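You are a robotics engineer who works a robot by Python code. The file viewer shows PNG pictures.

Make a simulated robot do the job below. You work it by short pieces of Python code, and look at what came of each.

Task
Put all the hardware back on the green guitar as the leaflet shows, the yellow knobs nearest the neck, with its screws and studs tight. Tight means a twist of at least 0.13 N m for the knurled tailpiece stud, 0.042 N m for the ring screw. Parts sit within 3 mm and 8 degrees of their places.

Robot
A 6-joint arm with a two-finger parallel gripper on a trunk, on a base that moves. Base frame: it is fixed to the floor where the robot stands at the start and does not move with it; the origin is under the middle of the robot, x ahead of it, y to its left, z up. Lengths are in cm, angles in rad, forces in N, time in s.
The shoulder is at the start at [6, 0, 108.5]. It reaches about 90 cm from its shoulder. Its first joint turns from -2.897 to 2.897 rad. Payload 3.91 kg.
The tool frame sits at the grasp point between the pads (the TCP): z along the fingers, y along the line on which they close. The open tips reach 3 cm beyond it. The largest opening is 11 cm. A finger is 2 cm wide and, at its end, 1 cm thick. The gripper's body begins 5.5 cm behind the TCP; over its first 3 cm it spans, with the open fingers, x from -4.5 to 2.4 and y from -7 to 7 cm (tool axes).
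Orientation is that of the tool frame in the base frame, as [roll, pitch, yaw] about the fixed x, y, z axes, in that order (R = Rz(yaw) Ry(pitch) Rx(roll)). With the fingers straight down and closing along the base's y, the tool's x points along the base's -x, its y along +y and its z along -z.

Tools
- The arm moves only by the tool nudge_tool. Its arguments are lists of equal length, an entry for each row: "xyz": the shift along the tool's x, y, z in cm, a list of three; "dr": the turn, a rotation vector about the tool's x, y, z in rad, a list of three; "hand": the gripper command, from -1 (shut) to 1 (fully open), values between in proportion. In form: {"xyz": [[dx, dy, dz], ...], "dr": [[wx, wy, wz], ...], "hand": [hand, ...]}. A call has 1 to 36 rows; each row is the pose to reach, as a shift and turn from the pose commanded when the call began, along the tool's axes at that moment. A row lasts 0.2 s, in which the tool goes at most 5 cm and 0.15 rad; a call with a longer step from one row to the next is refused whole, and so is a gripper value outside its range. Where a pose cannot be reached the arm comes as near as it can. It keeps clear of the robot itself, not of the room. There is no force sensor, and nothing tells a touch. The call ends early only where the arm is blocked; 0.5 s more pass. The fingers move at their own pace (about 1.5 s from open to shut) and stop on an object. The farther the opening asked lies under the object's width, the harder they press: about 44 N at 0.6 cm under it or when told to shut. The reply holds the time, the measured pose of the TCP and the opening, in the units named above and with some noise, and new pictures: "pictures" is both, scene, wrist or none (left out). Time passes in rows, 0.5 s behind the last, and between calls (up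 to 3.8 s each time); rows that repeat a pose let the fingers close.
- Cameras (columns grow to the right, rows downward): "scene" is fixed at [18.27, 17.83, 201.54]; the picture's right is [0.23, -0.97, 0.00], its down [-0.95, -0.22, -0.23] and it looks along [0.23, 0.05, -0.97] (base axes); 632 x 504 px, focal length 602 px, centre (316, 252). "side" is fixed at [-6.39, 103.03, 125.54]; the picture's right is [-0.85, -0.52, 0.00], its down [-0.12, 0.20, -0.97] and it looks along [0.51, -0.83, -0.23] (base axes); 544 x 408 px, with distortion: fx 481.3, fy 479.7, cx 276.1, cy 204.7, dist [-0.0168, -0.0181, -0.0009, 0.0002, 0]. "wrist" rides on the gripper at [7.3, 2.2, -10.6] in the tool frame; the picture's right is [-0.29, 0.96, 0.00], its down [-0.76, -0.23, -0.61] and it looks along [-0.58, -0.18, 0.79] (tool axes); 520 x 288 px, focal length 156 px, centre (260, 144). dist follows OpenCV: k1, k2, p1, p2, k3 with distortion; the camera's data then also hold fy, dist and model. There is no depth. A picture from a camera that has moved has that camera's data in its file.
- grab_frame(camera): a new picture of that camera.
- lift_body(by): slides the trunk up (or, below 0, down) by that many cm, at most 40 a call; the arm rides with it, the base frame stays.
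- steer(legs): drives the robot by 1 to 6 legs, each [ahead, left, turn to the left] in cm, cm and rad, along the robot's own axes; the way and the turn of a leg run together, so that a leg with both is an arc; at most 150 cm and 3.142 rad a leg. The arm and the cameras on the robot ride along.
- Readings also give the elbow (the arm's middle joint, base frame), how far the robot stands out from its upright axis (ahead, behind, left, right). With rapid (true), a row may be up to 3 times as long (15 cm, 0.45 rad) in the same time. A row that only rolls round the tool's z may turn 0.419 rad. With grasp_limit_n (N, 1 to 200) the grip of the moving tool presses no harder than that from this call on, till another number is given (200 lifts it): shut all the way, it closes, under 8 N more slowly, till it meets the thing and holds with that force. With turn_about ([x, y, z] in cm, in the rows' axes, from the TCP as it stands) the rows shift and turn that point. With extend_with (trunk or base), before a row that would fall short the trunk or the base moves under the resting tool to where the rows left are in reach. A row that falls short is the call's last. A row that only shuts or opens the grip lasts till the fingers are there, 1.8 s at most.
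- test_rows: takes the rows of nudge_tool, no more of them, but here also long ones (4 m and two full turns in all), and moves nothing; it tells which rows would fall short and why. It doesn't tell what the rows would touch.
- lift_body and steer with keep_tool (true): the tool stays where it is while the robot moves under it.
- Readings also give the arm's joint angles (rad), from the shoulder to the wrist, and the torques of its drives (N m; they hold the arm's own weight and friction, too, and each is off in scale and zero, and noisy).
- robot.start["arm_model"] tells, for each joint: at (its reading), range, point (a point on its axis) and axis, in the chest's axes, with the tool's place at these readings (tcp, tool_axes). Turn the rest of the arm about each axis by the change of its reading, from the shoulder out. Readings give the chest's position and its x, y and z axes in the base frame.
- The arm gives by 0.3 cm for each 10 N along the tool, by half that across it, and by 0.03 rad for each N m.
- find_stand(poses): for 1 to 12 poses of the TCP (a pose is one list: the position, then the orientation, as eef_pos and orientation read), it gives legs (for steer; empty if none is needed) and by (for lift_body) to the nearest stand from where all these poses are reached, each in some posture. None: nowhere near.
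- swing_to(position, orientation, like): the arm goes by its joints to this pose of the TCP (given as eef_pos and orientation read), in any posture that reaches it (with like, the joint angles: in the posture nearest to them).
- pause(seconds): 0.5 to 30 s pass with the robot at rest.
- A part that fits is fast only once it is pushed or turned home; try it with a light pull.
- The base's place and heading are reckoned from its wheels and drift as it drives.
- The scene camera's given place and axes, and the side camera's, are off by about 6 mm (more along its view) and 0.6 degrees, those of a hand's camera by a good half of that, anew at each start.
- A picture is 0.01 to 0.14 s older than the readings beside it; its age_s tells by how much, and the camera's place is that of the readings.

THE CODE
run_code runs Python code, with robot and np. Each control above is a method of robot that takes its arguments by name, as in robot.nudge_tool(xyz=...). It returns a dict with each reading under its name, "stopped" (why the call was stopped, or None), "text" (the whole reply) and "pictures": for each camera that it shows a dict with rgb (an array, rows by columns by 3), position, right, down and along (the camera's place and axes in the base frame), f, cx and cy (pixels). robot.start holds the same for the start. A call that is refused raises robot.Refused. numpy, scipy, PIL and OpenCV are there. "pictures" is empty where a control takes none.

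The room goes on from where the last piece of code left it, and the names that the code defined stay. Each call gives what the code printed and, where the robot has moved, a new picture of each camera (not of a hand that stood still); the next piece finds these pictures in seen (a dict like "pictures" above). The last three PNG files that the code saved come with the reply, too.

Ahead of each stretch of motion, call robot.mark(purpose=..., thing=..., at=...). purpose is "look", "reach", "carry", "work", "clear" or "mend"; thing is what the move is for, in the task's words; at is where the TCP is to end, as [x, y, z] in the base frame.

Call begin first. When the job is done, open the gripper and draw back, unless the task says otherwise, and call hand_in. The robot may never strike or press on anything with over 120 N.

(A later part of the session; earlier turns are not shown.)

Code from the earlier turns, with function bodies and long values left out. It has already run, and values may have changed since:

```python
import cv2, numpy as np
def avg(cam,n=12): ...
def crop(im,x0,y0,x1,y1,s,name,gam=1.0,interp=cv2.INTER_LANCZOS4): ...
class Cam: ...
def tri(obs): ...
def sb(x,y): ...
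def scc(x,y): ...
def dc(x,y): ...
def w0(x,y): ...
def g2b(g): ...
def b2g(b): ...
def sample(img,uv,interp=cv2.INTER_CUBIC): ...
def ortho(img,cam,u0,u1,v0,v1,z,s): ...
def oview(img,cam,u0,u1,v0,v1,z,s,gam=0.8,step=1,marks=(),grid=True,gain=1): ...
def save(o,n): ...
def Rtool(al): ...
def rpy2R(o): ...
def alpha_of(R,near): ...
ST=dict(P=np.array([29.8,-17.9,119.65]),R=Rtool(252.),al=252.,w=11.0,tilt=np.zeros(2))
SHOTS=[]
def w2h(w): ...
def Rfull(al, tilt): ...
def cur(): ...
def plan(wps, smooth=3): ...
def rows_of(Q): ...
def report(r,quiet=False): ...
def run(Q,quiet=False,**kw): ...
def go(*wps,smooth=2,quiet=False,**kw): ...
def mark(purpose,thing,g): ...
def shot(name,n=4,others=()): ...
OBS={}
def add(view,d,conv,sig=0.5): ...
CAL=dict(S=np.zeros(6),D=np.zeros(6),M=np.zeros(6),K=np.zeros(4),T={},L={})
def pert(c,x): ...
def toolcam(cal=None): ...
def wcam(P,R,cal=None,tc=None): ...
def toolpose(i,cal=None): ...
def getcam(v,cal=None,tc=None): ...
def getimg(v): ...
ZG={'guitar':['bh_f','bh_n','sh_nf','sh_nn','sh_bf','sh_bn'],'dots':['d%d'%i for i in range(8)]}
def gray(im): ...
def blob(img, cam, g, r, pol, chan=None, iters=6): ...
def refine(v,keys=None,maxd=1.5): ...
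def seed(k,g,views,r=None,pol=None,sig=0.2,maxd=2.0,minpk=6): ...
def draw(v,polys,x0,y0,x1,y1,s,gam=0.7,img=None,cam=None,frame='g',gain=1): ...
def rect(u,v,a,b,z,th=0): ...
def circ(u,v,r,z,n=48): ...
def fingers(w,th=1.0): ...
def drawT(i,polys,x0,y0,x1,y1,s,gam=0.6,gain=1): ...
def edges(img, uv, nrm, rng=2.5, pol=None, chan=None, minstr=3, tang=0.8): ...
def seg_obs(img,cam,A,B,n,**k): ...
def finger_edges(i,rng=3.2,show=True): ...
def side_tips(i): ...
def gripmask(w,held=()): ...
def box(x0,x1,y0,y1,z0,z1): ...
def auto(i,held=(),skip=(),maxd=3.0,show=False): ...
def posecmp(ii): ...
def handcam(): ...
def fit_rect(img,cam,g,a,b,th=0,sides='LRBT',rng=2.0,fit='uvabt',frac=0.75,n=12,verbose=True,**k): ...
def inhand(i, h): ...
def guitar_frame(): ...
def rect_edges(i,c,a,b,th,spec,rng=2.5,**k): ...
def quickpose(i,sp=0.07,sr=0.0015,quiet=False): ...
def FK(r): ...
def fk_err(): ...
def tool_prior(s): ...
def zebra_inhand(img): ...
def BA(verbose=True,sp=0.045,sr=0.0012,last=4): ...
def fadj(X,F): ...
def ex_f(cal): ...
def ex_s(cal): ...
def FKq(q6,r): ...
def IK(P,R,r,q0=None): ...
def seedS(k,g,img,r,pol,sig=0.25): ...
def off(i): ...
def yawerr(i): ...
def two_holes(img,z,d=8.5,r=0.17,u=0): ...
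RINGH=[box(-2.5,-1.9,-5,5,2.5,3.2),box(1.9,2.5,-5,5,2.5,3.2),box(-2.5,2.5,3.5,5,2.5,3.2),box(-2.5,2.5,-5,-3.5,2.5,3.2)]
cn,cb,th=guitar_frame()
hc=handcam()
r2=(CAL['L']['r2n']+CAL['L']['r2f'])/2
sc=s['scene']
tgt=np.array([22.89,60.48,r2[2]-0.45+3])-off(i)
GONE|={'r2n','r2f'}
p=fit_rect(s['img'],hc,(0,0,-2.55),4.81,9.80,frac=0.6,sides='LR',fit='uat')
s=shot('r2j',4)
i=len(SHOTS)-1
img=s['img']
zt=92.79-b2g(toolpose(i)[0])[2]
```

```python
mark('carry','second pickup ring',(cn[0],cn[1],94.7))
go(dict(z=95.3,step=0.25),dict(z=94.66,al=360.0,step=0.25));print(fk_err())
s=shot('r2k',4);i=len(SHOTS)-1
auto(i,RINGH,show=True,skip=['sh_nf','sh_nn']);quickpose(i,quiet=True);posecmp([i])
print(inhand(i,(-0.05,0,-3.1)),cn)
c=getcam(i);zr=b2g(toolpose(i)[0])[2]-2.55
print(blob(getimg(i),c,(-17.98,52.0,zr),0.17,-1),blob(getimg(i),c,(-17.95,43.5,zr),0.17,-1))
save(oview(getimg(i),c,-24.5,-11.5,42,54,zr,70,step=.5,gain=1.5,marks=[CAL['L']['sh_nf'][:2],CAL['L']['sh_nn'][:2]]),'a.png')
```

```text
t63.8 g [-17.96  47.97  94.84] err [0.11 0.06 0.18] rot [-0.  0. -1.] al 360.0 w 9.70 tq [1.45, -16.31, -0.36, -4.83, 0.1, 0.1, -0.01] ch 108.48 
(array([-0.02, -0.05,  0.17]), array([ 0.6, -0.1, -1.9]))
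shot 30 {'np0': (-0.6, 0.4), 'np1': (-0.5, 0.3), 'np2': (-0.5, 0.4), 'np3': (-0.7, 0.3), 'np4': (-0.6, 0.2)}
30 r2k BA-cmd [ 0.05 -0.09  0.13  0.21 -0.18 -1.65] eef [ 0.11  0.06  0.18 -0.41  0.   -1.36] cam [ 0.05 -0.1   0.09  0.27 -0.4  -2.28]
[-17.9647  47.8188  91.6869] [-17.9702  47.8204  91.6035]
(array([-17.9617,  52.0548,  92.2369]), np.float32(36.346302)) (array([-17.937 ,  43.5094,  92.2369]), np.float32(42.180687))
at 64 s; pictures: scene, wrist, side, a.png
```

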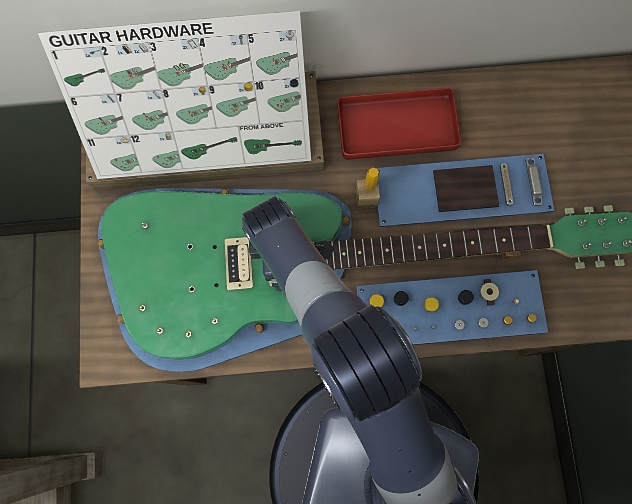

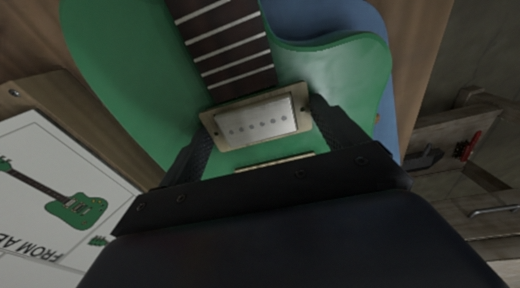

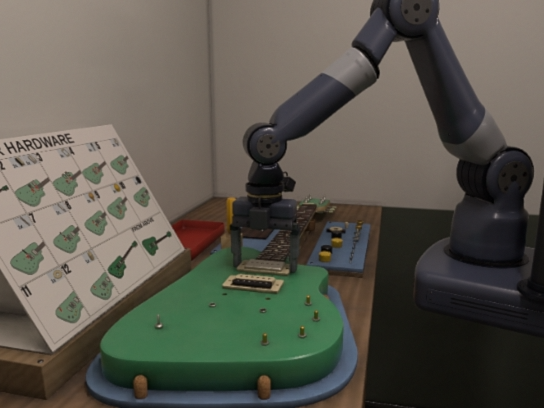

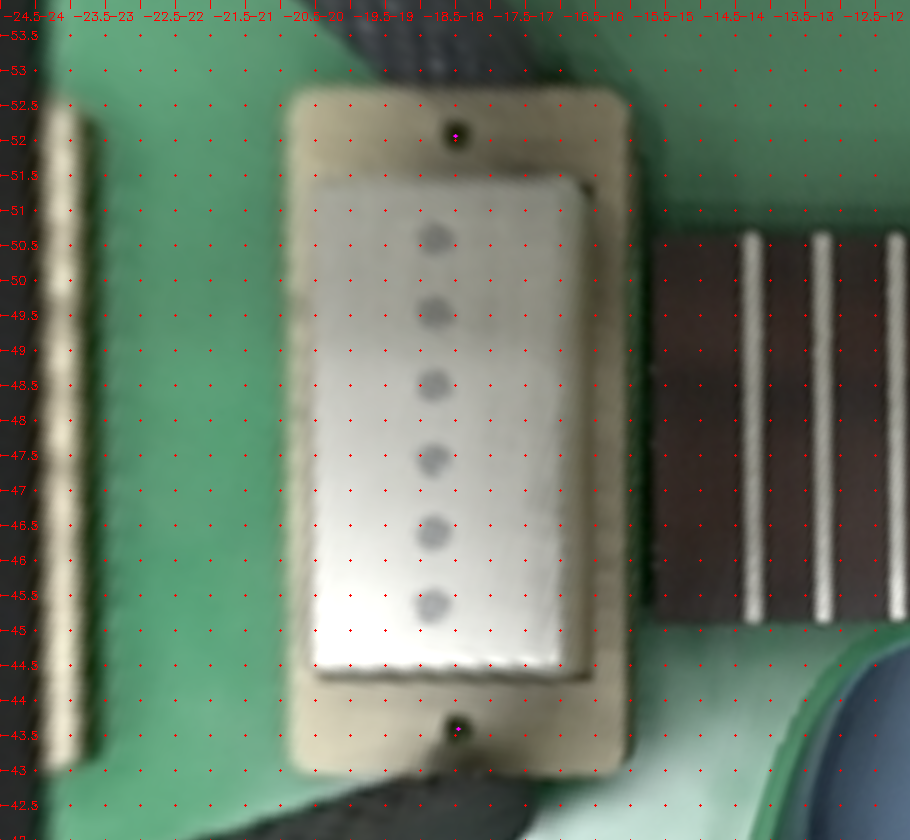

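```python
BA(last=0)
sc0=[b2g(getcam('S').onz(sb(x,y),89.3)) for x,y in[(228,1150),(338,1139),(450,1131),(560,1122)]];print(np.round(sc0,2))
def tiles(g,views,half=1.6,size=300,gam=0.7,polys=(),gain=1):
    o=[]
    for v in views:
        c=getcam(v);X=g2b(g);uv=c.proj(X);dep=(X-c.C)@c.R[:,2];hh=max(5,half*c.f/dep)
        t=(np.arange(size)+.5)/size*2-1;U,V=np.meshgrid(uv[0]+t*hh,uv[1]+t*hh)
        im=np.ascontiguousarray((255*(np.clip(sample(getimg(v),np.stack([U,V],-1))*gain,0,255)/255)**gam).astype(np.uint8))
        for j,p in enumerate(polys):
            q=((c.proj(g2b(np.array(p,float)))-uv)/hh+1)*size/2-.5;col=[(255,0,255),(0,255,255),(255,60,0),(0,255,0)][j%4]
            if q.ndim==1: cv2.circle(im,tuple((q*16).astype(int).tolist()),24,col,-1,cv2.LINE_AA,4)
            else: cv2.polylines(im,[(q*16).astype(np.int32)],False,col,1,cv2.LINE_AA,4)
        cv2.putText(im,str(v),(4,16),0,0.5,(255,0,0),1);o.append(im)
    return o
def grid(ims,n):
    ims=list(ims)+[np.zeros_like(ims[0])]*(-len(ims)%n); return np.vstack([np.hstack(ims[i:i+n]) for i in range(0,len(ims),n)])
def visible(g,mind=0):
    o=[]
    for v in range(len(SHOTS)):
        c=getcam(v);X=g2b(g);uv=c.proj(X)
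        if (X-c.C)@c.R[:,2]>2 and 5<uv[0]<515 and 5<uv[1]<283 and not gripmask(SHOTS[v]['log']['r']['grip_width'])[int(uv[1]),int(uv[0])]: o.append((v,round(float(c.f/((X-c.C)@c.R[:,2])),1)))
    return o
for g in sc0: print(visible(g))
ims=tiles(sc0[0]-[0,0,.5],['S','D',3,4,5])+tiles(sc0[1]-[0,0,.5],['S',2,3,4,11])+tiles(sc0[3]-[0,0,.5],['S',1,2,11,19])
save(grid(ims,5),'a.png')
```

```text
cost 76.3 1214
M [-0.3358  0.198   0.2903 -0.0036 -0.0027  0.0108] +- [0.0289 0.0257 0.0936 0.001  0.0016 0.0008]
K [-0.0075 -0.06   -0.0554 -0.0001] +- [0.2185 0.1982 0.2633 0.0006]
F [-0.0261  0.0935 -0.0159] +- [0.0258 0.0192 0.0771]
0 14 rms 0.23 [] [ 0.0198 -0.0202  0.0225  0.0002 -0.0007 -0.0008]
1 31 rms 0.22 [] [-0.0249 -0.0081  0.0002  0.      0.0001  0.    ]
2 31 rms 0.15 [] [ 0.0306  0.0189 -0.0107 -0.     -0.0002  0.0006]
3 32 rms 0.23 [] [ 0.026   0.0119  0.0097  0.0002 -0.0005 -0.0002]
4 20 rms 0.13 [] [ 0.0107  0.0258 -0.0224  0.0001  0.     -0.0004]
6 5 rms 0.61 [] [-0.0288 -0.0023  0.0105 -0.0001  0.0003 -0.0001]
5 1 rms 0.13 [] [-0.0117  0.0127 -0.0061  0.      0.0001  0.0001]
11 18 rms 0.12 [] [-0.0319 -0.0009 -0.0656  0.     -0.0001 -0.0002]
13 13 rms 0.15 [] [ 0.0334 -0.0083  0.068  -0.0002 -0.0003 -0.    ]
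14 11 rms 0.11 [] [ 0.0458 -0.0415 -0.0107 -0.0004 -0.0004  0.0001]
15 6 rms 0.12 [] [-0.0145  0.0051 -0.0344  0.      0.0002  0.0001]
19 6 rms 0.07 [] [ 0.0432  0.0512 -0.0056  0.0002 -0.0002 -0.0003]
21 10 rms 0.09 [] [-0.01    0.0121  0.0406 -0.0001  0.      0.0004]
22 8 rms 0.08 [] [-0.0007 -0.0203  0.0216 -0.      0.      0.    ]
23 6 rms 0.09 [] [ 0.0096  0.0556 -0.0166  0.0001 -0.      0.0001]
24 7 rms 0.09 [] [-0.0139  0.0412  0.0212  0.0001 -0.0001 -0.0005]
16 5 rms 0.09 [] [-0.0081 -0.0196  0.0206  0.     -0.      0.0001]
17 5 rms 0.10 [] [0.     0.0046 0.0096 0.     0.     0.0002]
18 5 rms 0.09 [] [ 0.0539 -0.0162 -0.0122 -0.0002 -0.0001 -0.0001]
25 6 rms 0.14 [] [ 0.0451  0.0006  0.0072 -0.0001 -0.0002 -0.0003]
26 4 rms 0.06 [] [-0.0649 -0.0349  0.0134 -0.      0.0004  0.0002]
27 6 rms 0.18 [] [ 0.0189  0.0012 -0.0123 -0.     -0.     -0.    ]
28 6 rms 0.25 [] [-0.0567 -0.0527 -0.0335 -0.0001 -0.      0.0003]
29 6 rms 0.11 [] [-0.0236 -0.0192 -0.0114 -0.      0.      0.0001]
30 5 rms 0.11 [] [-0.0436  0.0006 -0.0041  0.      0.      0.0001]
[[-1.03 33.22 89.3 ]
 [ 2.41 33.28 89.3 ]
 [ 5.91 33.24 89.3 ]
 [ 9.34 33.23 89.3 ]]
[(0, 4.8), (3, 6.4), (4, 8.1), (19, 7.5), (26, 6.5)]
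[(0, 4.7), (3, 5.9), (4, 7.3), (5, 9.1), (11, 8.8), (19, 8.3), (26, 7.1)]
[(0, 4.5), (2, 6.9), (3, 5.5), (4, 6.7), (5, 8.1), (11, 7.9), (26, 7.9)]
[(0, 4.3), (1, 7.0), (2, 6.3), (3, 5.1), (4, 6.2), (5, 7.3), (11, 7.1), (12, 8.5)]
at 64 s; pictures: a.png
```

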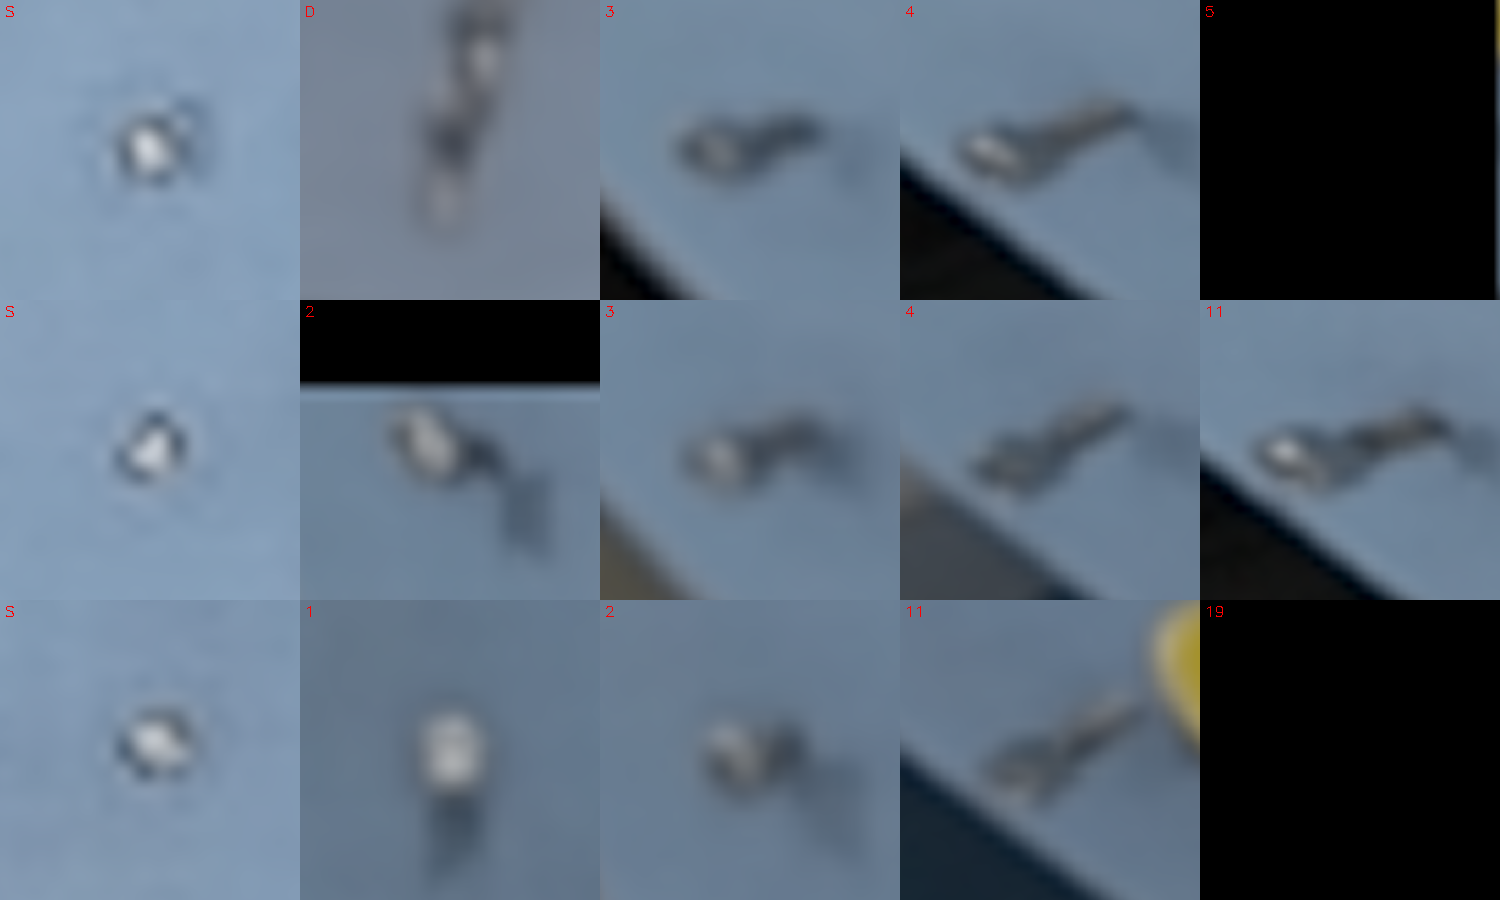

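```python
mark('clear','second pickup ring',(-18,47.8,98))
go(dict(w=10.7),smooth=1,quiet=True)
mark('reach','ring screw',(-1.55,33.25,92.1))
go(dict(z=98,step=2),dict(p=(-6,38,99),w=5),dict(p=(-1.6,33.3,96),w=2.4,step=2.5));print(fk_err())
s=shot('s1a',6,('scene',));i=len(SHOTS)-1
auto(i,show=True)
crop(s['img'],100,0,420,200,4,'a.png',0.7)
print([blob(s['scene'],getcam('S'),(*CAL['L'][k][:2],92.2),0.18,-1)[0] for k in('sh_bf','sh_bn','sh_nf','sh_nn')])
```

```text
t67.3 g [-1.44 33.22 96.08] err [ 0.16 -0.08  0.08] rot [-0. -0.  1.] al 360.0 w 2.40 tq [0.58, -8.16, -0.35, -4.13, -0.01, -0.04, 0.05] ch 108.43 
(array([0.16, 0.01, 0.07]), array([ 0.1, -0.3,  0.1]))
shot 31 {'d2': (0.0, 0.0), 'd3': (0.2, 0.0), 'd4': (0.3, 0.1)}
[array([-25.9433,  52.0549,  92.2   ]), array([-25.9385,  43.5675,  92.2   ]), array([-17.9784,  52.0397,  92.2   ]), array([-18.0085,  43.5524,  92.2   ])]
at 67 s; pictures: scene, wrist, side, a.png
```

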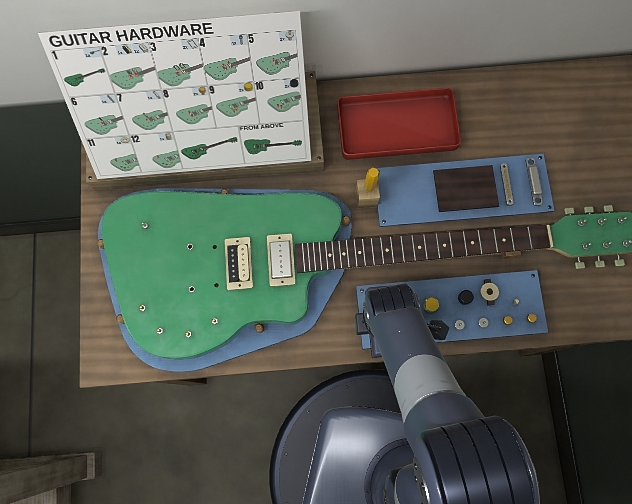

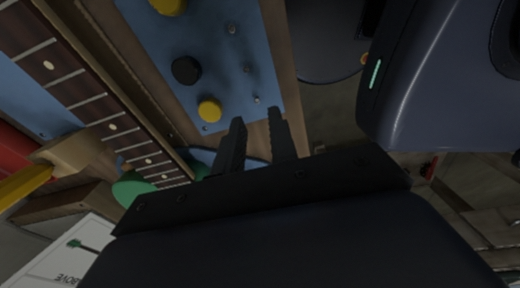

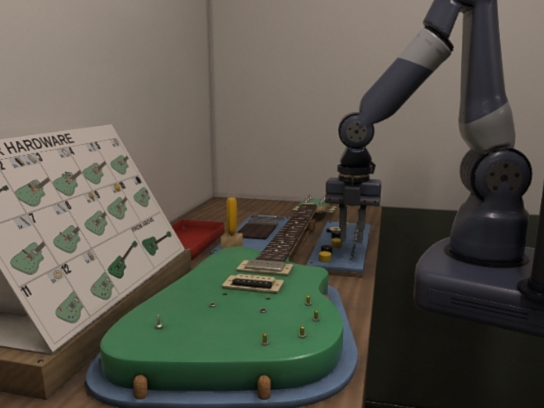

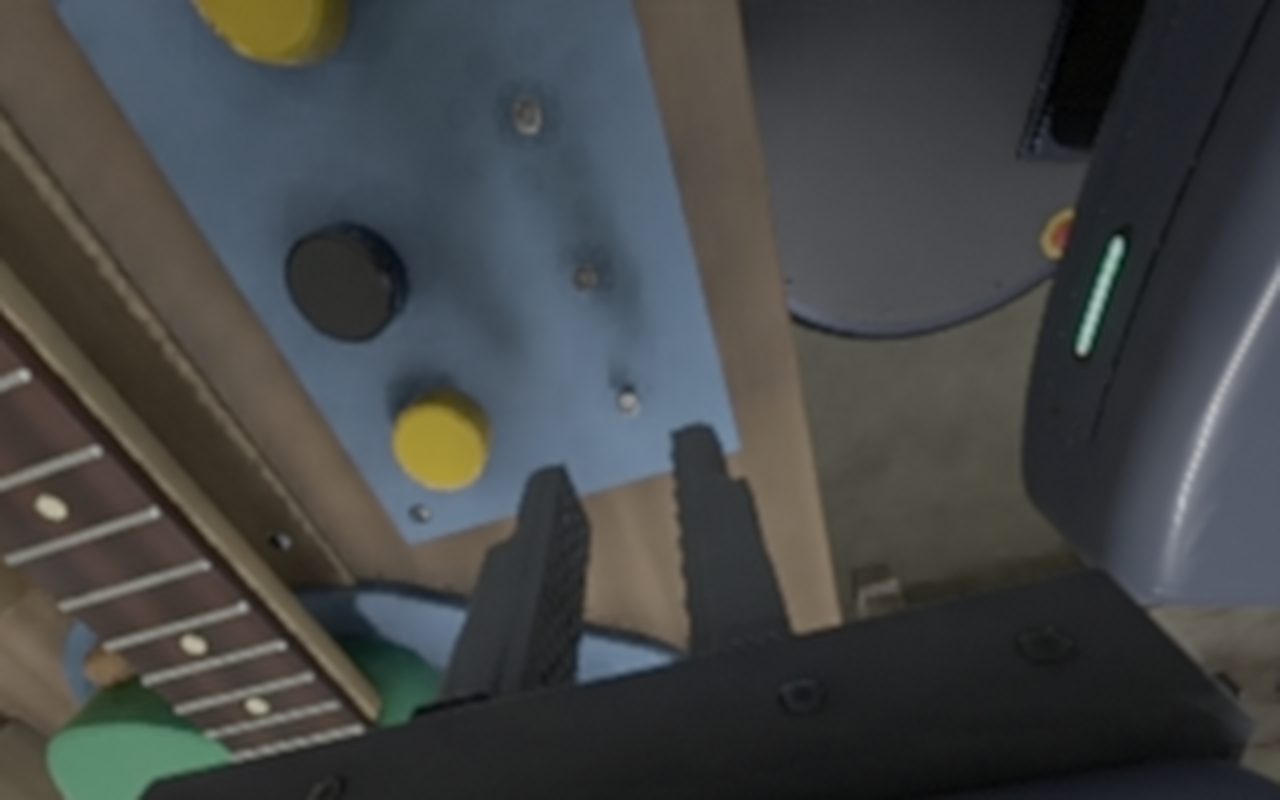

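```python
i=31
OBS[(31,'m1')]=(np.array([100+420/4,513/4]),0.4);OBS[(31,'y1')]=(np.array([100+440/4,446/4]),0.6)
for k in('d0','d1'): seed(k,CAL['L'][k],[31])
BA(last=1);posecmp([31]);print(CAL['L']['m1'],CAL['L']['m2'],CAL['L']['y1'])
def screwpoly(g,hr=0.28,hh=0.28,sr=0.15,zb=88.0): return [circ(g[0],g[1],hr,g[2]),circ(g[0],g[1],hr,g[2]-hh),circ(g[0],g[1],sr,zb)]
for n,(x,y) in enumerate([(628,401),(584,276),(526,116)]):
    print(n,b2g(tri([(getcam('S'),sb(*[(228,1150),(338,1139),(450,1131)][n])),(getcam(31),np.array([100+x/4,y/4]))])[0]))
g=np.array([-1.03,33.22,89.25])
ims=tiles(g-[0,0,.5],['S',3,4,19,31],1.2,polys=screwpoly(g),gain=1.3)+tiles(g-[0,0,.5],['S',3,4,19,31],1.2,gain=1.3)
g=np.array([5.91,33.24,89.25])
ims+=tiles(g-[0,0,.5],[2,5,11,26,31],1.2,polys=screwpoly(g),gain=1.3)+tiles(g-[0,0,.5],[2,5,11,26,31],1.2,gain=1.3)
save(grid(ims,5),'a.png')
```

```text
skip d0 31 3.4 48
cost 78.3 1232
M [-0.3289  0.1942  0.2852 -0.0036 -0.0029  0.0108] +- [0.0282 0.0254 0.0934 0.001  0.0016 0.0008]
K [ 0.0415 -0.099  -0.0471 -0.0002] +- [0.2159 0.1933 0.2603 0.0006]
F [-0.0264  0.0939 -0.0156] +- [0.0258 0.0191 0.0771]
31 6 rms 0.33 [] [-0.0074 -0.0062  0.0142 -0.0001 -0.     -0.0001]
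31 s1a BA-cmd [ 0.15 -0.04  0.04 -0.41 -0.34 -0.66] eef [ 0.16 -0.08  0.08 -0.41 -0.    0.64] cam [ 0.11 -0.01 -0.07 -0.97 -0.36 -2.49]
[-3.1514 41.3564 88.0088] [29.8627 41.5499 87.9516] [-0.6584 38.9073 89.3015]
0 [-1.0128 33.2144 89.1459]
1 [ 2.4383 33.2708 89.0785]
2 [ 5.8836 33.2392 89.483 ]
at 67 s; pictures: a.png
```

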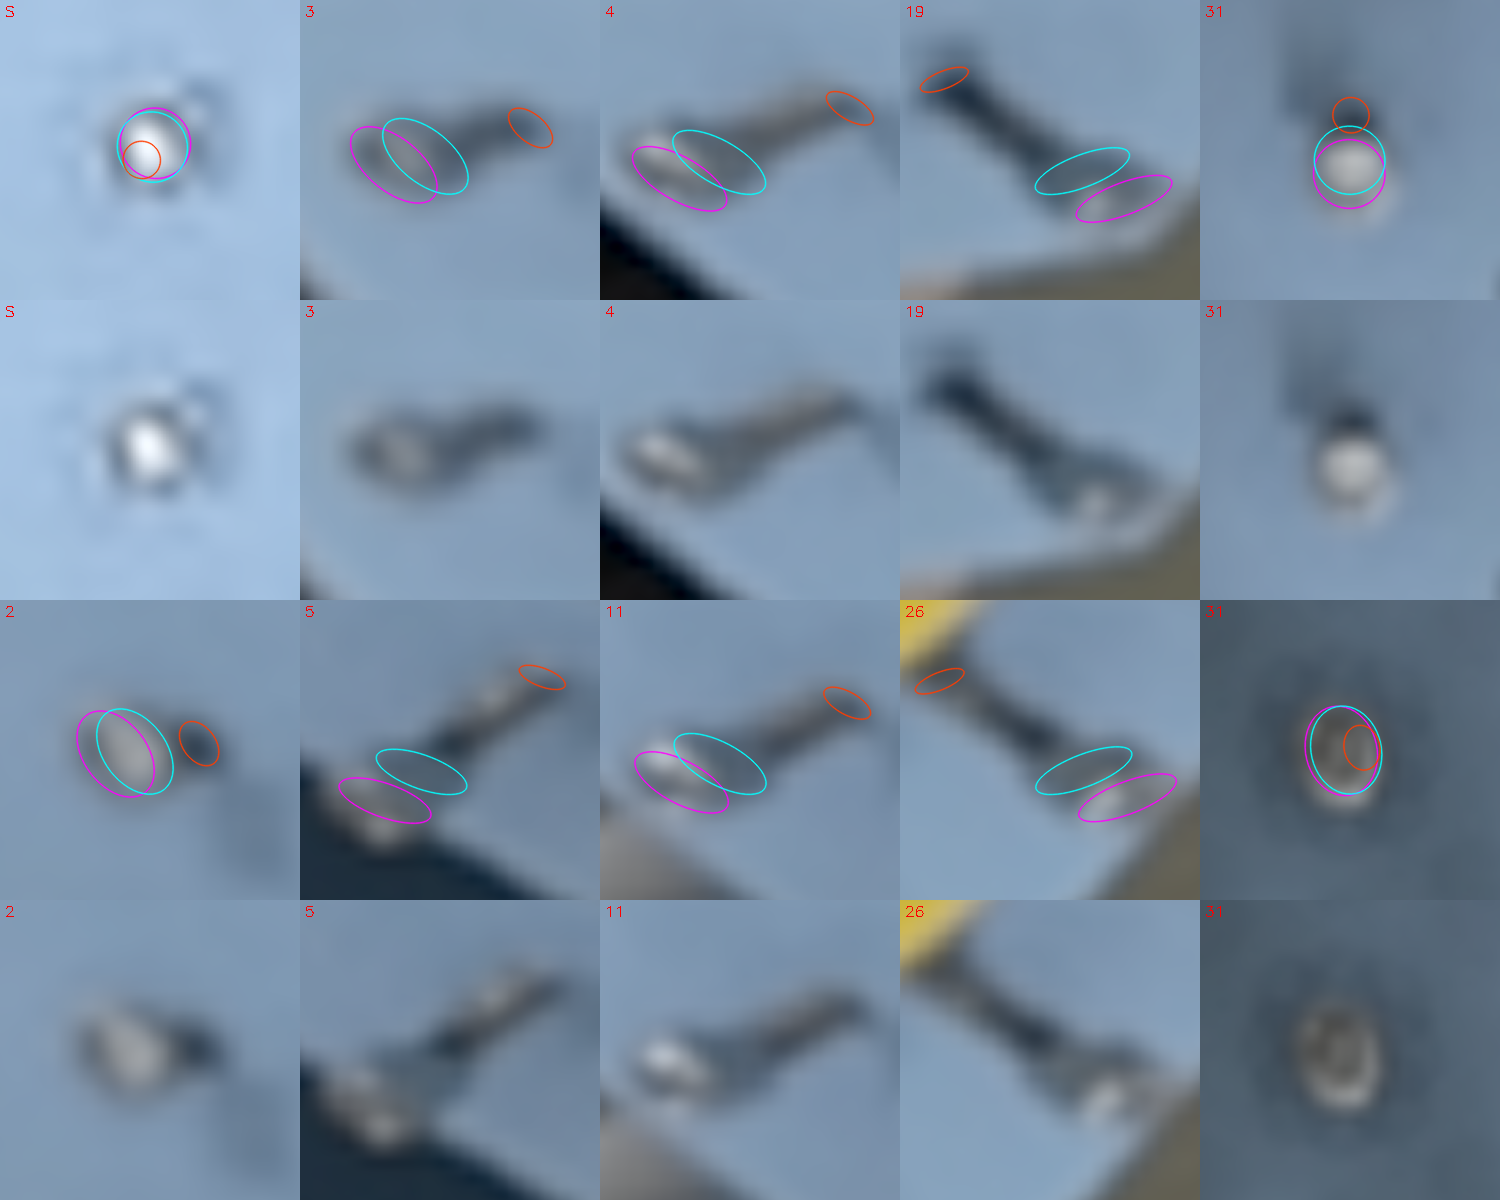

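```python
SCR=[np.array(a) for a in[(-1.03,33.22,89.25),(2.41,33.27,89.25),(5.91,33.24,89.25),(9.34,33.23,89.25)]]
tgt=SCR[0]+[-0.5,0,2.58]-off(31)
go(dict(p=tgt+[0,0,1],w=1.6,step=1.8),dict(p=tgt,step=0.6));print(fk_err())
s=shot('s1b',6);i=len(SHOTS)-1
auto(i,show=True);quickpose(i,quiet=True);posecmp([i])
hc=handcam()
def w2hand(i,g):
    P,R=toolpose(i);t=R.T@(g2b(g)-P);return np.array([-t[0],t[1],-t[2]])
print(w2hand(i,SCR[0]))
save(np.hstack([draw(i,screwpoly(SCR[0]),235,90,285,140,14,gain=1.5),draw(i,[],235,90,285,140,14,gain=1.5)]),'a.png')
```

```text
t68.6 g [-1.58 33.03 91.8 ] err [ 0.09 -0.23  0.01] rot [-2. -1.  1.] al 360.0 w 1.62 tq [1.31, -10.16, -0.38, -2.49, 0.13, -0.03, -0.03] ch 108.43 
(array([ 0.14, -0.01,  0.  ]), array([-2.7, -1.7,  1.8]))
shot 32 {'d2': (0.9, -0.2), 'd3': (1.2, -0.3)}
32 s1b BA-cmd [ 0.12 -0.05  0.02 -1.66 -1.35  0.87] eef [ 0.09 -0.23  0.01 -1.59 -1.    0.64] cam [ 0.06 -0.06 -0.06 -1.33 -1.29  0.62]
[-0.5235 -0.0203 -2.5597]
at 69 s; pictures: scene, wrist, side, a.png
```

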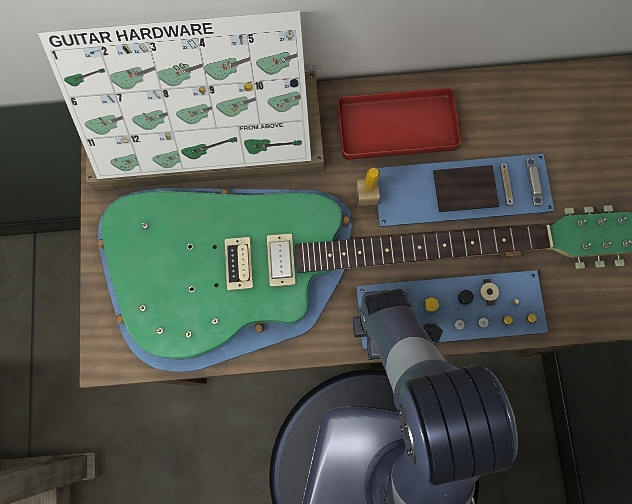

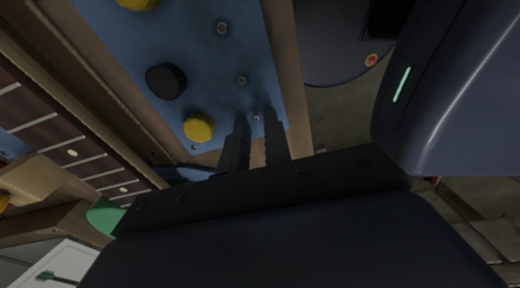

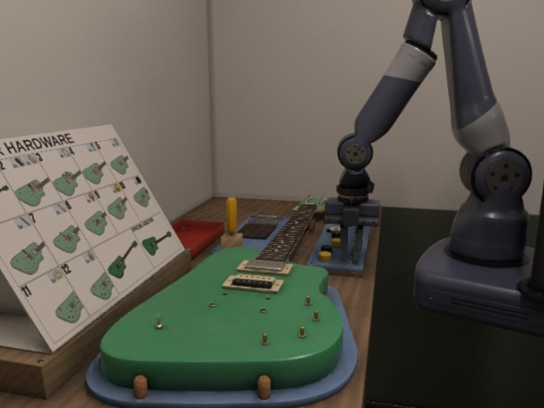

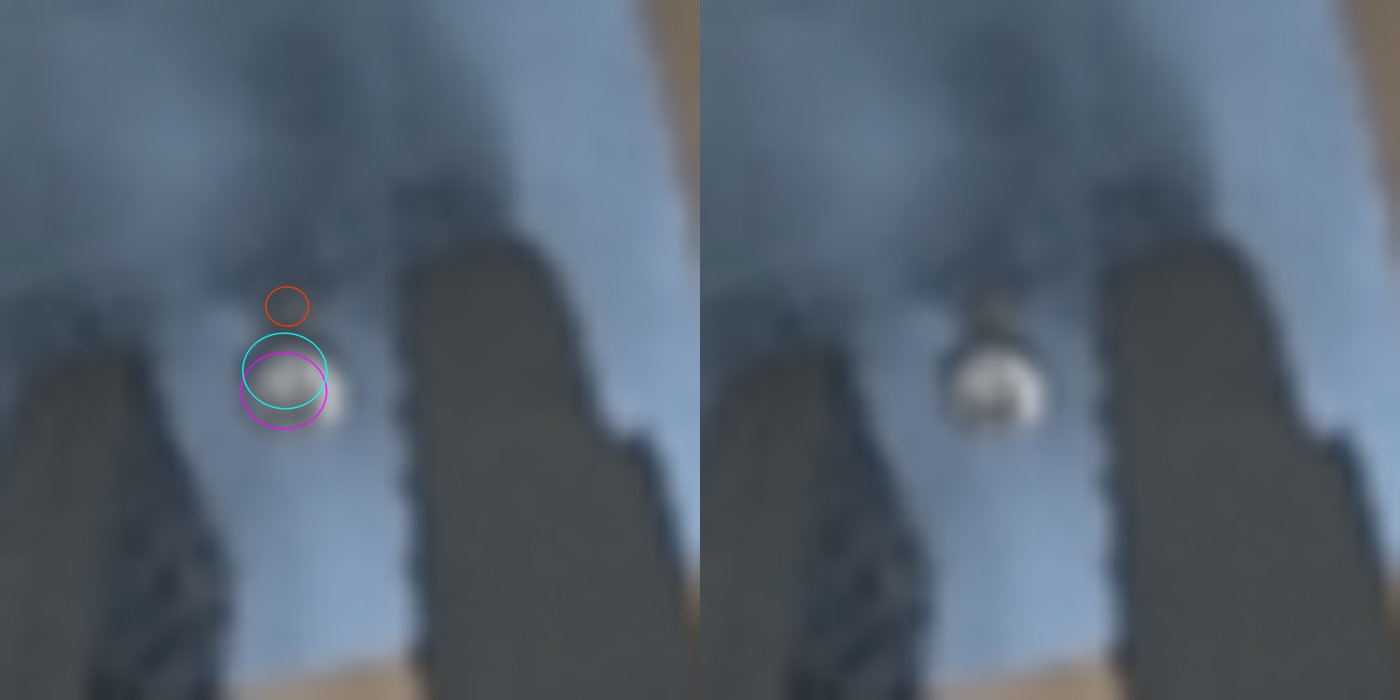

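```python
go(dict(w=0.0),smooth=1,grasp_limit_n=20)
s=shot('s1c',4);i=len(SHOTS)-1
a=draw(i,[],235,85,285,135,12,gain=1.5)
mark('carry','ring screw',(-18,52.55,95.5))
go(dict(d=(0,0,1.2),step=0.4),dict(d=(0,0,2.3),step=1.2))
s=shot('s1d',6,('side',));i=len(SHOTS)-1
b=draw(i,[],235,85,285,135,12,gain=1.5)
P,R=toolpose(i);uv=getcam('D').proj(P+R@[0,0,3]).astype(int)
c=draw('D',[P+R@[0.5,0,z] for z in(3,4,5)],uv[0]-15,uv[1]-10,uv[0]+15,uv[1]+20,20,img=s['side'],frame='b')
save(np.hstack([a,b,c]),'a.png')
```

```text
t69.6 g [-1.6  33.04 91.84] err [ 0.08 -0.22  0.05] rot [-4. -1. -0.] al 360.0 w 0.58 tq [1.23, -9.95, -0.27, -2.26, 0.1, -0.02, -0.02] ch 108.44 
t71.3 g [-1.56 33.26 95.29] err [ 0.12  0.   -0.  ] rot [-4. -1. -0.] al 360.0 w 0.58 tq [1.31, -8.28, -0.41, -3.83, 0.16, 0.14, -0.02] ch 108.43
at 71 s; pictures: scene, wrist, side, a.png
```

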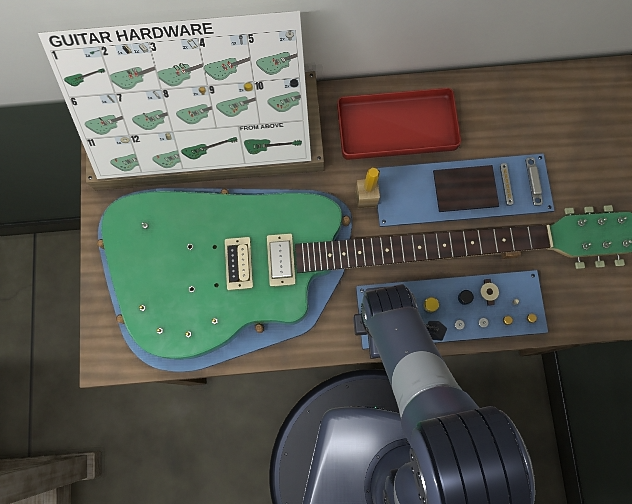

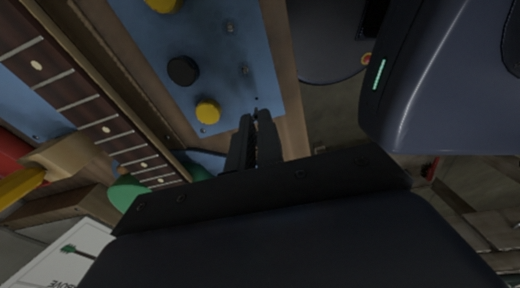

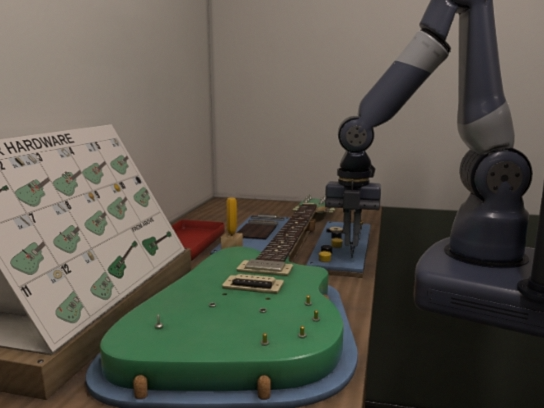

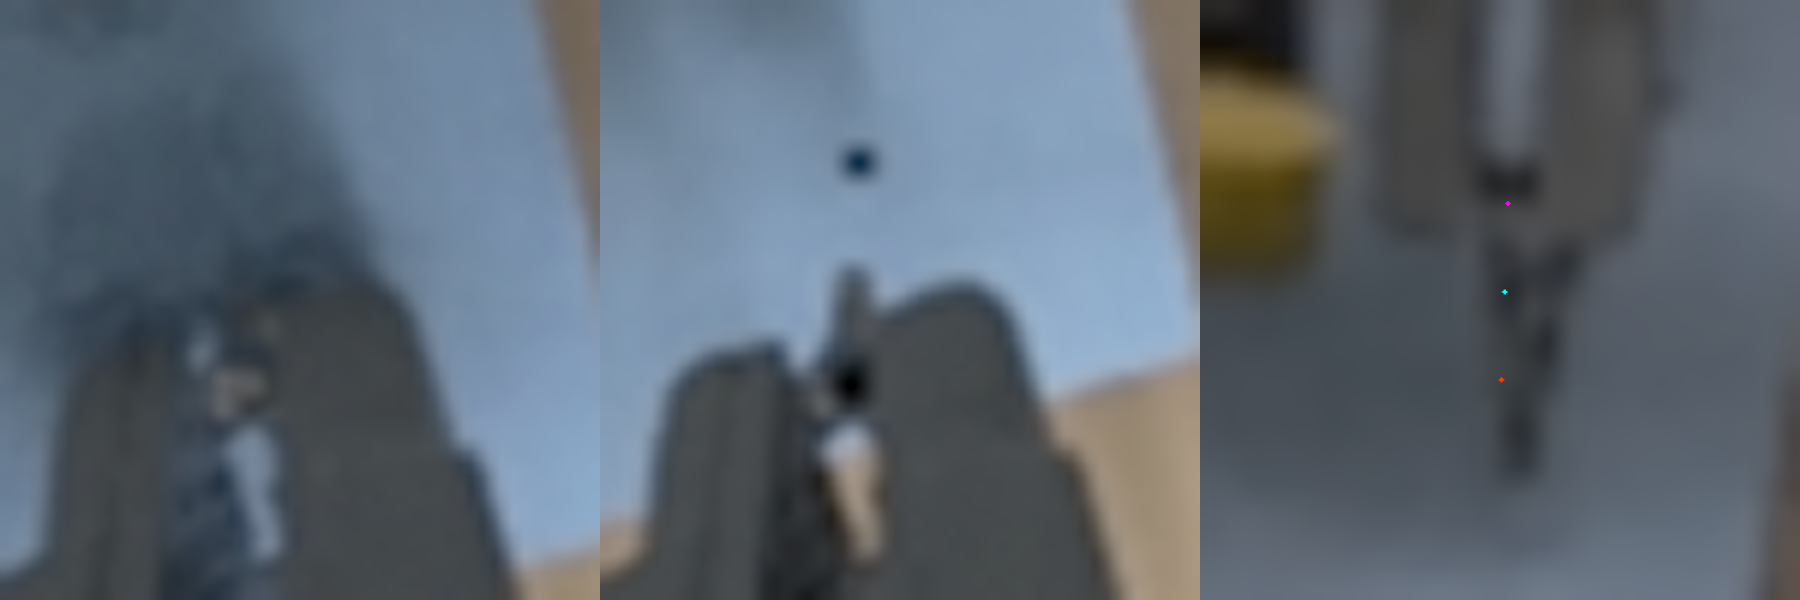

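```python
for z in(4,4.3,4.6,4.9): print(z,b2g(hc.onz(np.array([256.1,107.6]),-z)))
seed('sm0',(-1.03,33.22,87.98),[i],0.16,-1,0.25)
OBS.pop((i,'sm0'));print('mat hole',blob(getimg(i),getcam(i),(-1.03,33.22,87.98),0.16,-1))
HO={k:np.r_[CAL['L']['sh_'+k][:2],92.2] for k in('nf','nn','bf','bn')}
go(dict(p=(-4,38,99.5),al=345),dict(p=(-17.5,51,99.5),al=275),dict(p=(HO['nf'][0]-0.05,HO['nf'][1]+0.55,97.8),al=270,step=1.5));print(fk_err())
s=shot('s1e',8,('side',));i=len(SHOTS)-1
GONE|={'sh_nf','sh_nn'}
auto(i,show=True);quickpose(i,quiet=True);posecmp([i])
def sideview(i,pts,h=15,s=20,zc=3.5,gain=1.2):
    P,R=toolpose(i);uv=getcam('D').proj(P+R@[0,0,zc]).astype(int)
    return draw('D',[P+np.array(p,float)@R.T for p in pts],uv[0]-h,uv[1]-h,uv[0]+h,uv[1]+h,s,img=SHOTS[i]['side'],frame='b',gain=gain)
save(np.hstack([draw(i,[HO['nf']],235,85,285,135,12,gain=1.3),sideview(i,[[0.52,0,z] for z in(3,4,5)]),sideview(i,[])]),'a.png')
```

```text
4 [-0.8532  0.1442 -4.    ]
4.3 [-0.725   0.0971 -4.3   ]
4.6 [-0.5968  0.0499 -4.6   ]
4.9 [-0.4686  0.0027 -4.9   ]
mat hole (array([-1.0811, 33.1819, 87.98  ]), np.float32(44.469032))
t74.9 g [-18.07  52.64  97.93] err [-0.02  0.03  0.13] rot [4. 2. 1.] al 270.0 w 0.58 tq [1.31, -18.27, -0.43, -5.51, 0.07, 0.08, -0.02] ch 108.37 
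(array([-0.05,  0.11, -0.04]), array([3.1, 3.8, 2.4]))
shot 35 {'d0': (0.1, 0.2), 'd1': (0.1, 0.2), 'd2': (0.1, 0.2), 'd3': (0.3, 0.3), 'd4': (0.1, 0.2), 'd5': (0.2, 0.3), 'bh_f': (-0.9, 0.4), 'th_f': (-1.2, 0.5), 'np0': (-0.3, 0.7), 'np1': (-0.2, 0.4), 'np2': (-0.2, 0.5), 'np3': (-0.2, 0.4), 'np4': (-0.3, 0.5), 'np5': (-0.2, 0.7), 'wb2': (-0.9, 1.0), 'wb3': (-0.7, 0.6), 'wb4': (-0.6, 0.3), 'wb5': (-1.1, 0.3), 'rb_f': (-0.3, 0.2)}
35 s1e BA-cmd [-0.04  0.04  0.06  3.71  4.25  0.88] eef [-0.02  0.03  0.13  4.    1.6   1.44] cam [ 0.04  0.07 -0.02  4.31  4.17 -1.35]
at 75 s; pictures: scene, wrist, side, a.png
```

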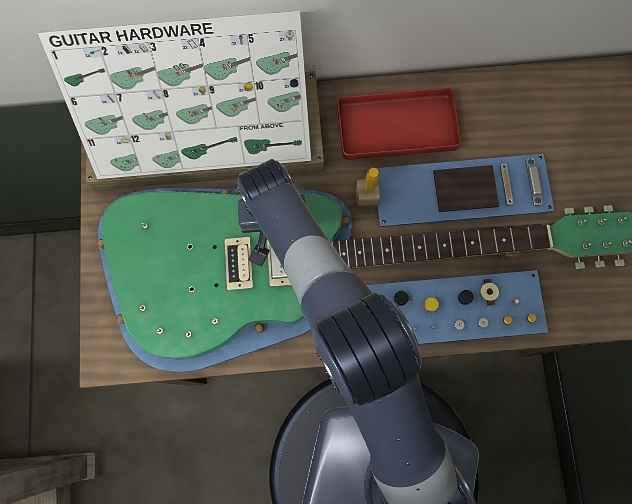

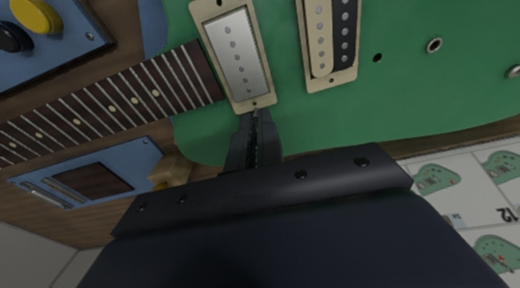

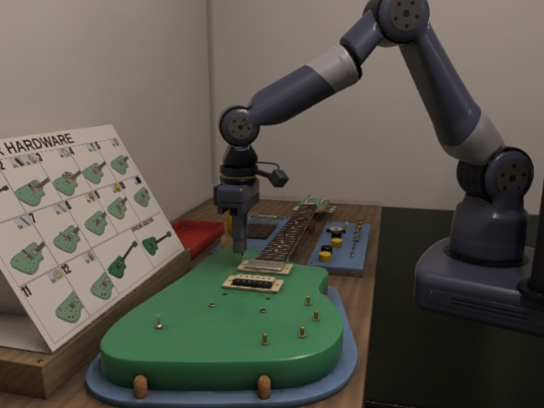

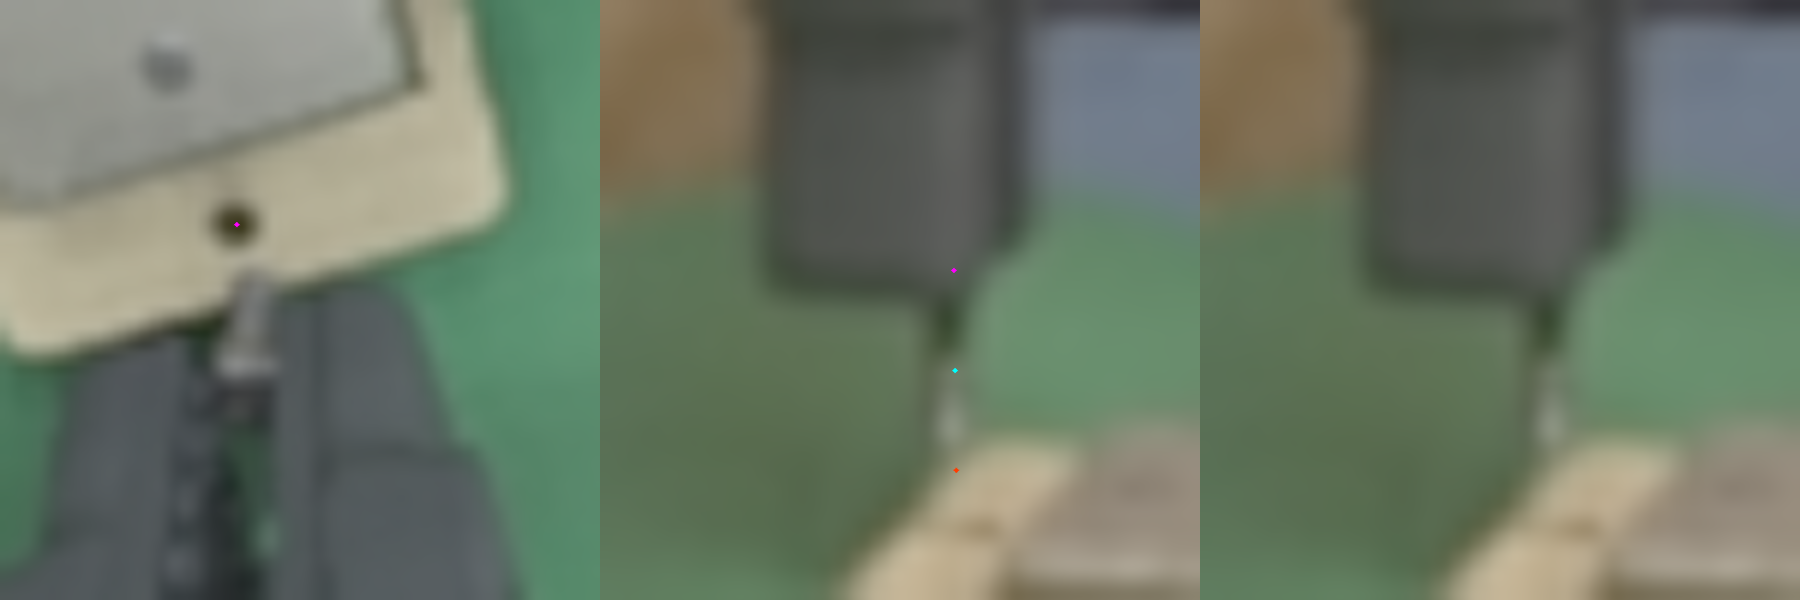

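```python
print('head',b2g(hc.onz(np.array([235+238/12,85+392/12]),-2.58)))
def cyl(u,v,r,z0,z1): return [circ(u,v,r,z0),circ(u,v,r,z1)]
sm=lambda u,v,zt: cyl(u,v,0.3,-2.56,-2.86)+[circ(u,v,0.14,-zt)]
def drawH(i,polys,x0=240,y0=98,x1=272,y1=126,s=22,gain=1.3): return draw(i,polys,x0,y0,x1,y1,s,cam=handcam(),gain=gain)
save(np.vstack([np.hstack([drawH(j,sm(-0.48,0.0,4.75)),drawH(j,[])]) for j in(34,35)]),'a.png')
hn=blob(getimg(35),getcam(35),HO['nf'],0.19,-1)[0];print(hn,HO['nf'],inhand(35,(-0.48,0,-4.75)))
```

```text
head [-0.5541 -0.0546 -2.58  ]
[-17.9777  52.0471  92.2   ] [-17.9943  52.0597  92.2   ] [-18.1061  52.1876  93.1106]
at 75 s; pictures: a.png
```

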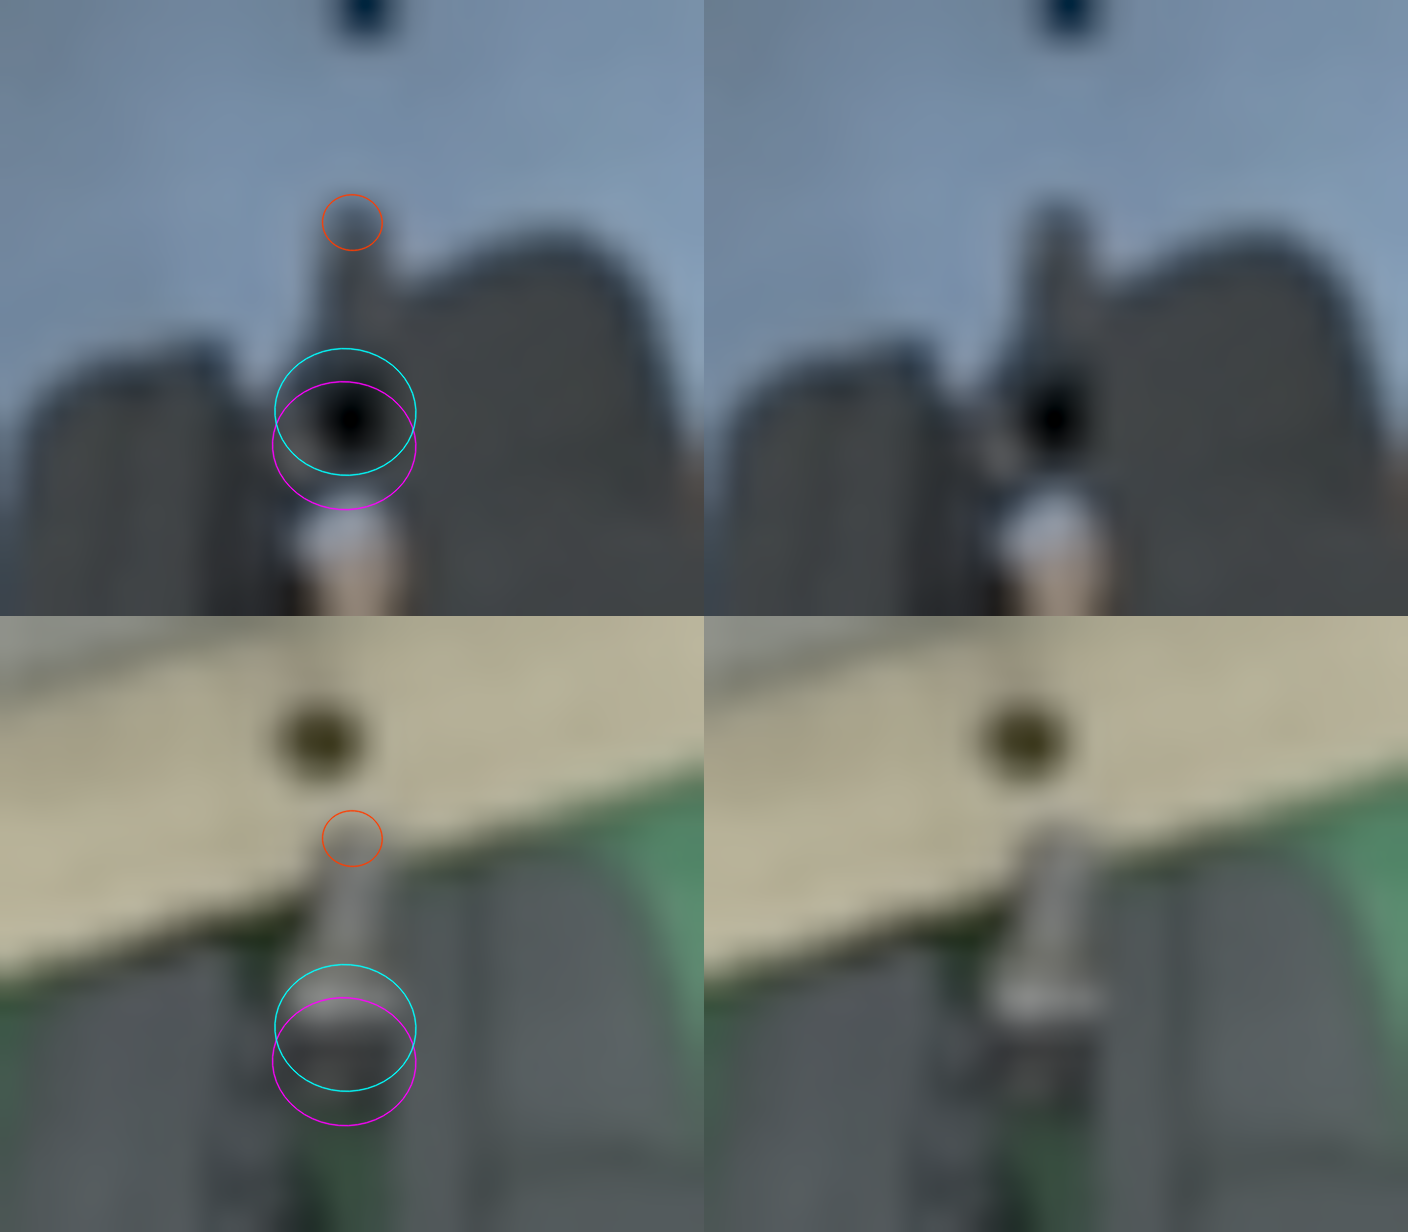

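```python
TIP=(-0.49,0.015,-4.68)
def hole_check(i,H,tip,r=0.19):
    c=getcam(i);hn=blob(getimg(i),c,H,r,-1);t=inhand(i,tip);print('hole seen',hn[0].round(3),'contrast %.0f'%hn[1],'tip',t.round(3),'d',(np.array(H)-t).round(3));return np.array(H)-t
d=(hn+HO['nf'])/2-inhand(35,TIP)
go(dict(d=(d[0],d[1],-0.3)),dict(d=(0,0,d[2]+0.3+0.2),step=0.25));print(fk_err())
s=shot('s1f',6);i=len(SHOTS)-1
auto(i);quickpose(i,quiet=True);posecmp([i]);d=hole_check(i,HO['nf'],TIP)
hh=w2hand(i,HO['nf'])
save(np.hstack([drawH(i,[circ(hh[0],hh[1],0.19,hh[2]),circ(*TIP[:2],0.14,TIP[2])]),drawH(i,[])]),'a.png')
```

```text
t76.1 g [-17.86  52.33  97.13] err [ 0.05 -0.15  0.11] rot [4. 2. 1.] al 270.0 w 0.58 tq [1.01, -17.58, -0.33, -5.49, 0.09, -0.07, -0.01] ch 108.37 
(array([0.02, 0.01, 0.04]), array([4.2, 4.1, 2.4]))
shot 36 ['d0', 'd1', 'd2', 'd3', 'd4', 'bh_f', 'th_f', 'np0', 'np1', 'np2', 'np3', 'np4', 'np5', 'wb2', 'wb3', 'wb4', 'wb5', 'rb_f']
36 s1f BA-cmd [ 0.04 -0.1   0.11  3.61  3.78  1.15] eef [ 0.05 -0.15  0.11  4.    1.6   1.44] cam [ 0.12 -0.12 -0.07  2.59  1.65 -0.45]
hole seen [-18.093  52.496  92.2  ] contrast 10 tip [-17.897  51.912  92.452] d [-0.097  0.148 -0.252]
at 76 s; pictures: scene, wrist, side, a.png
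```

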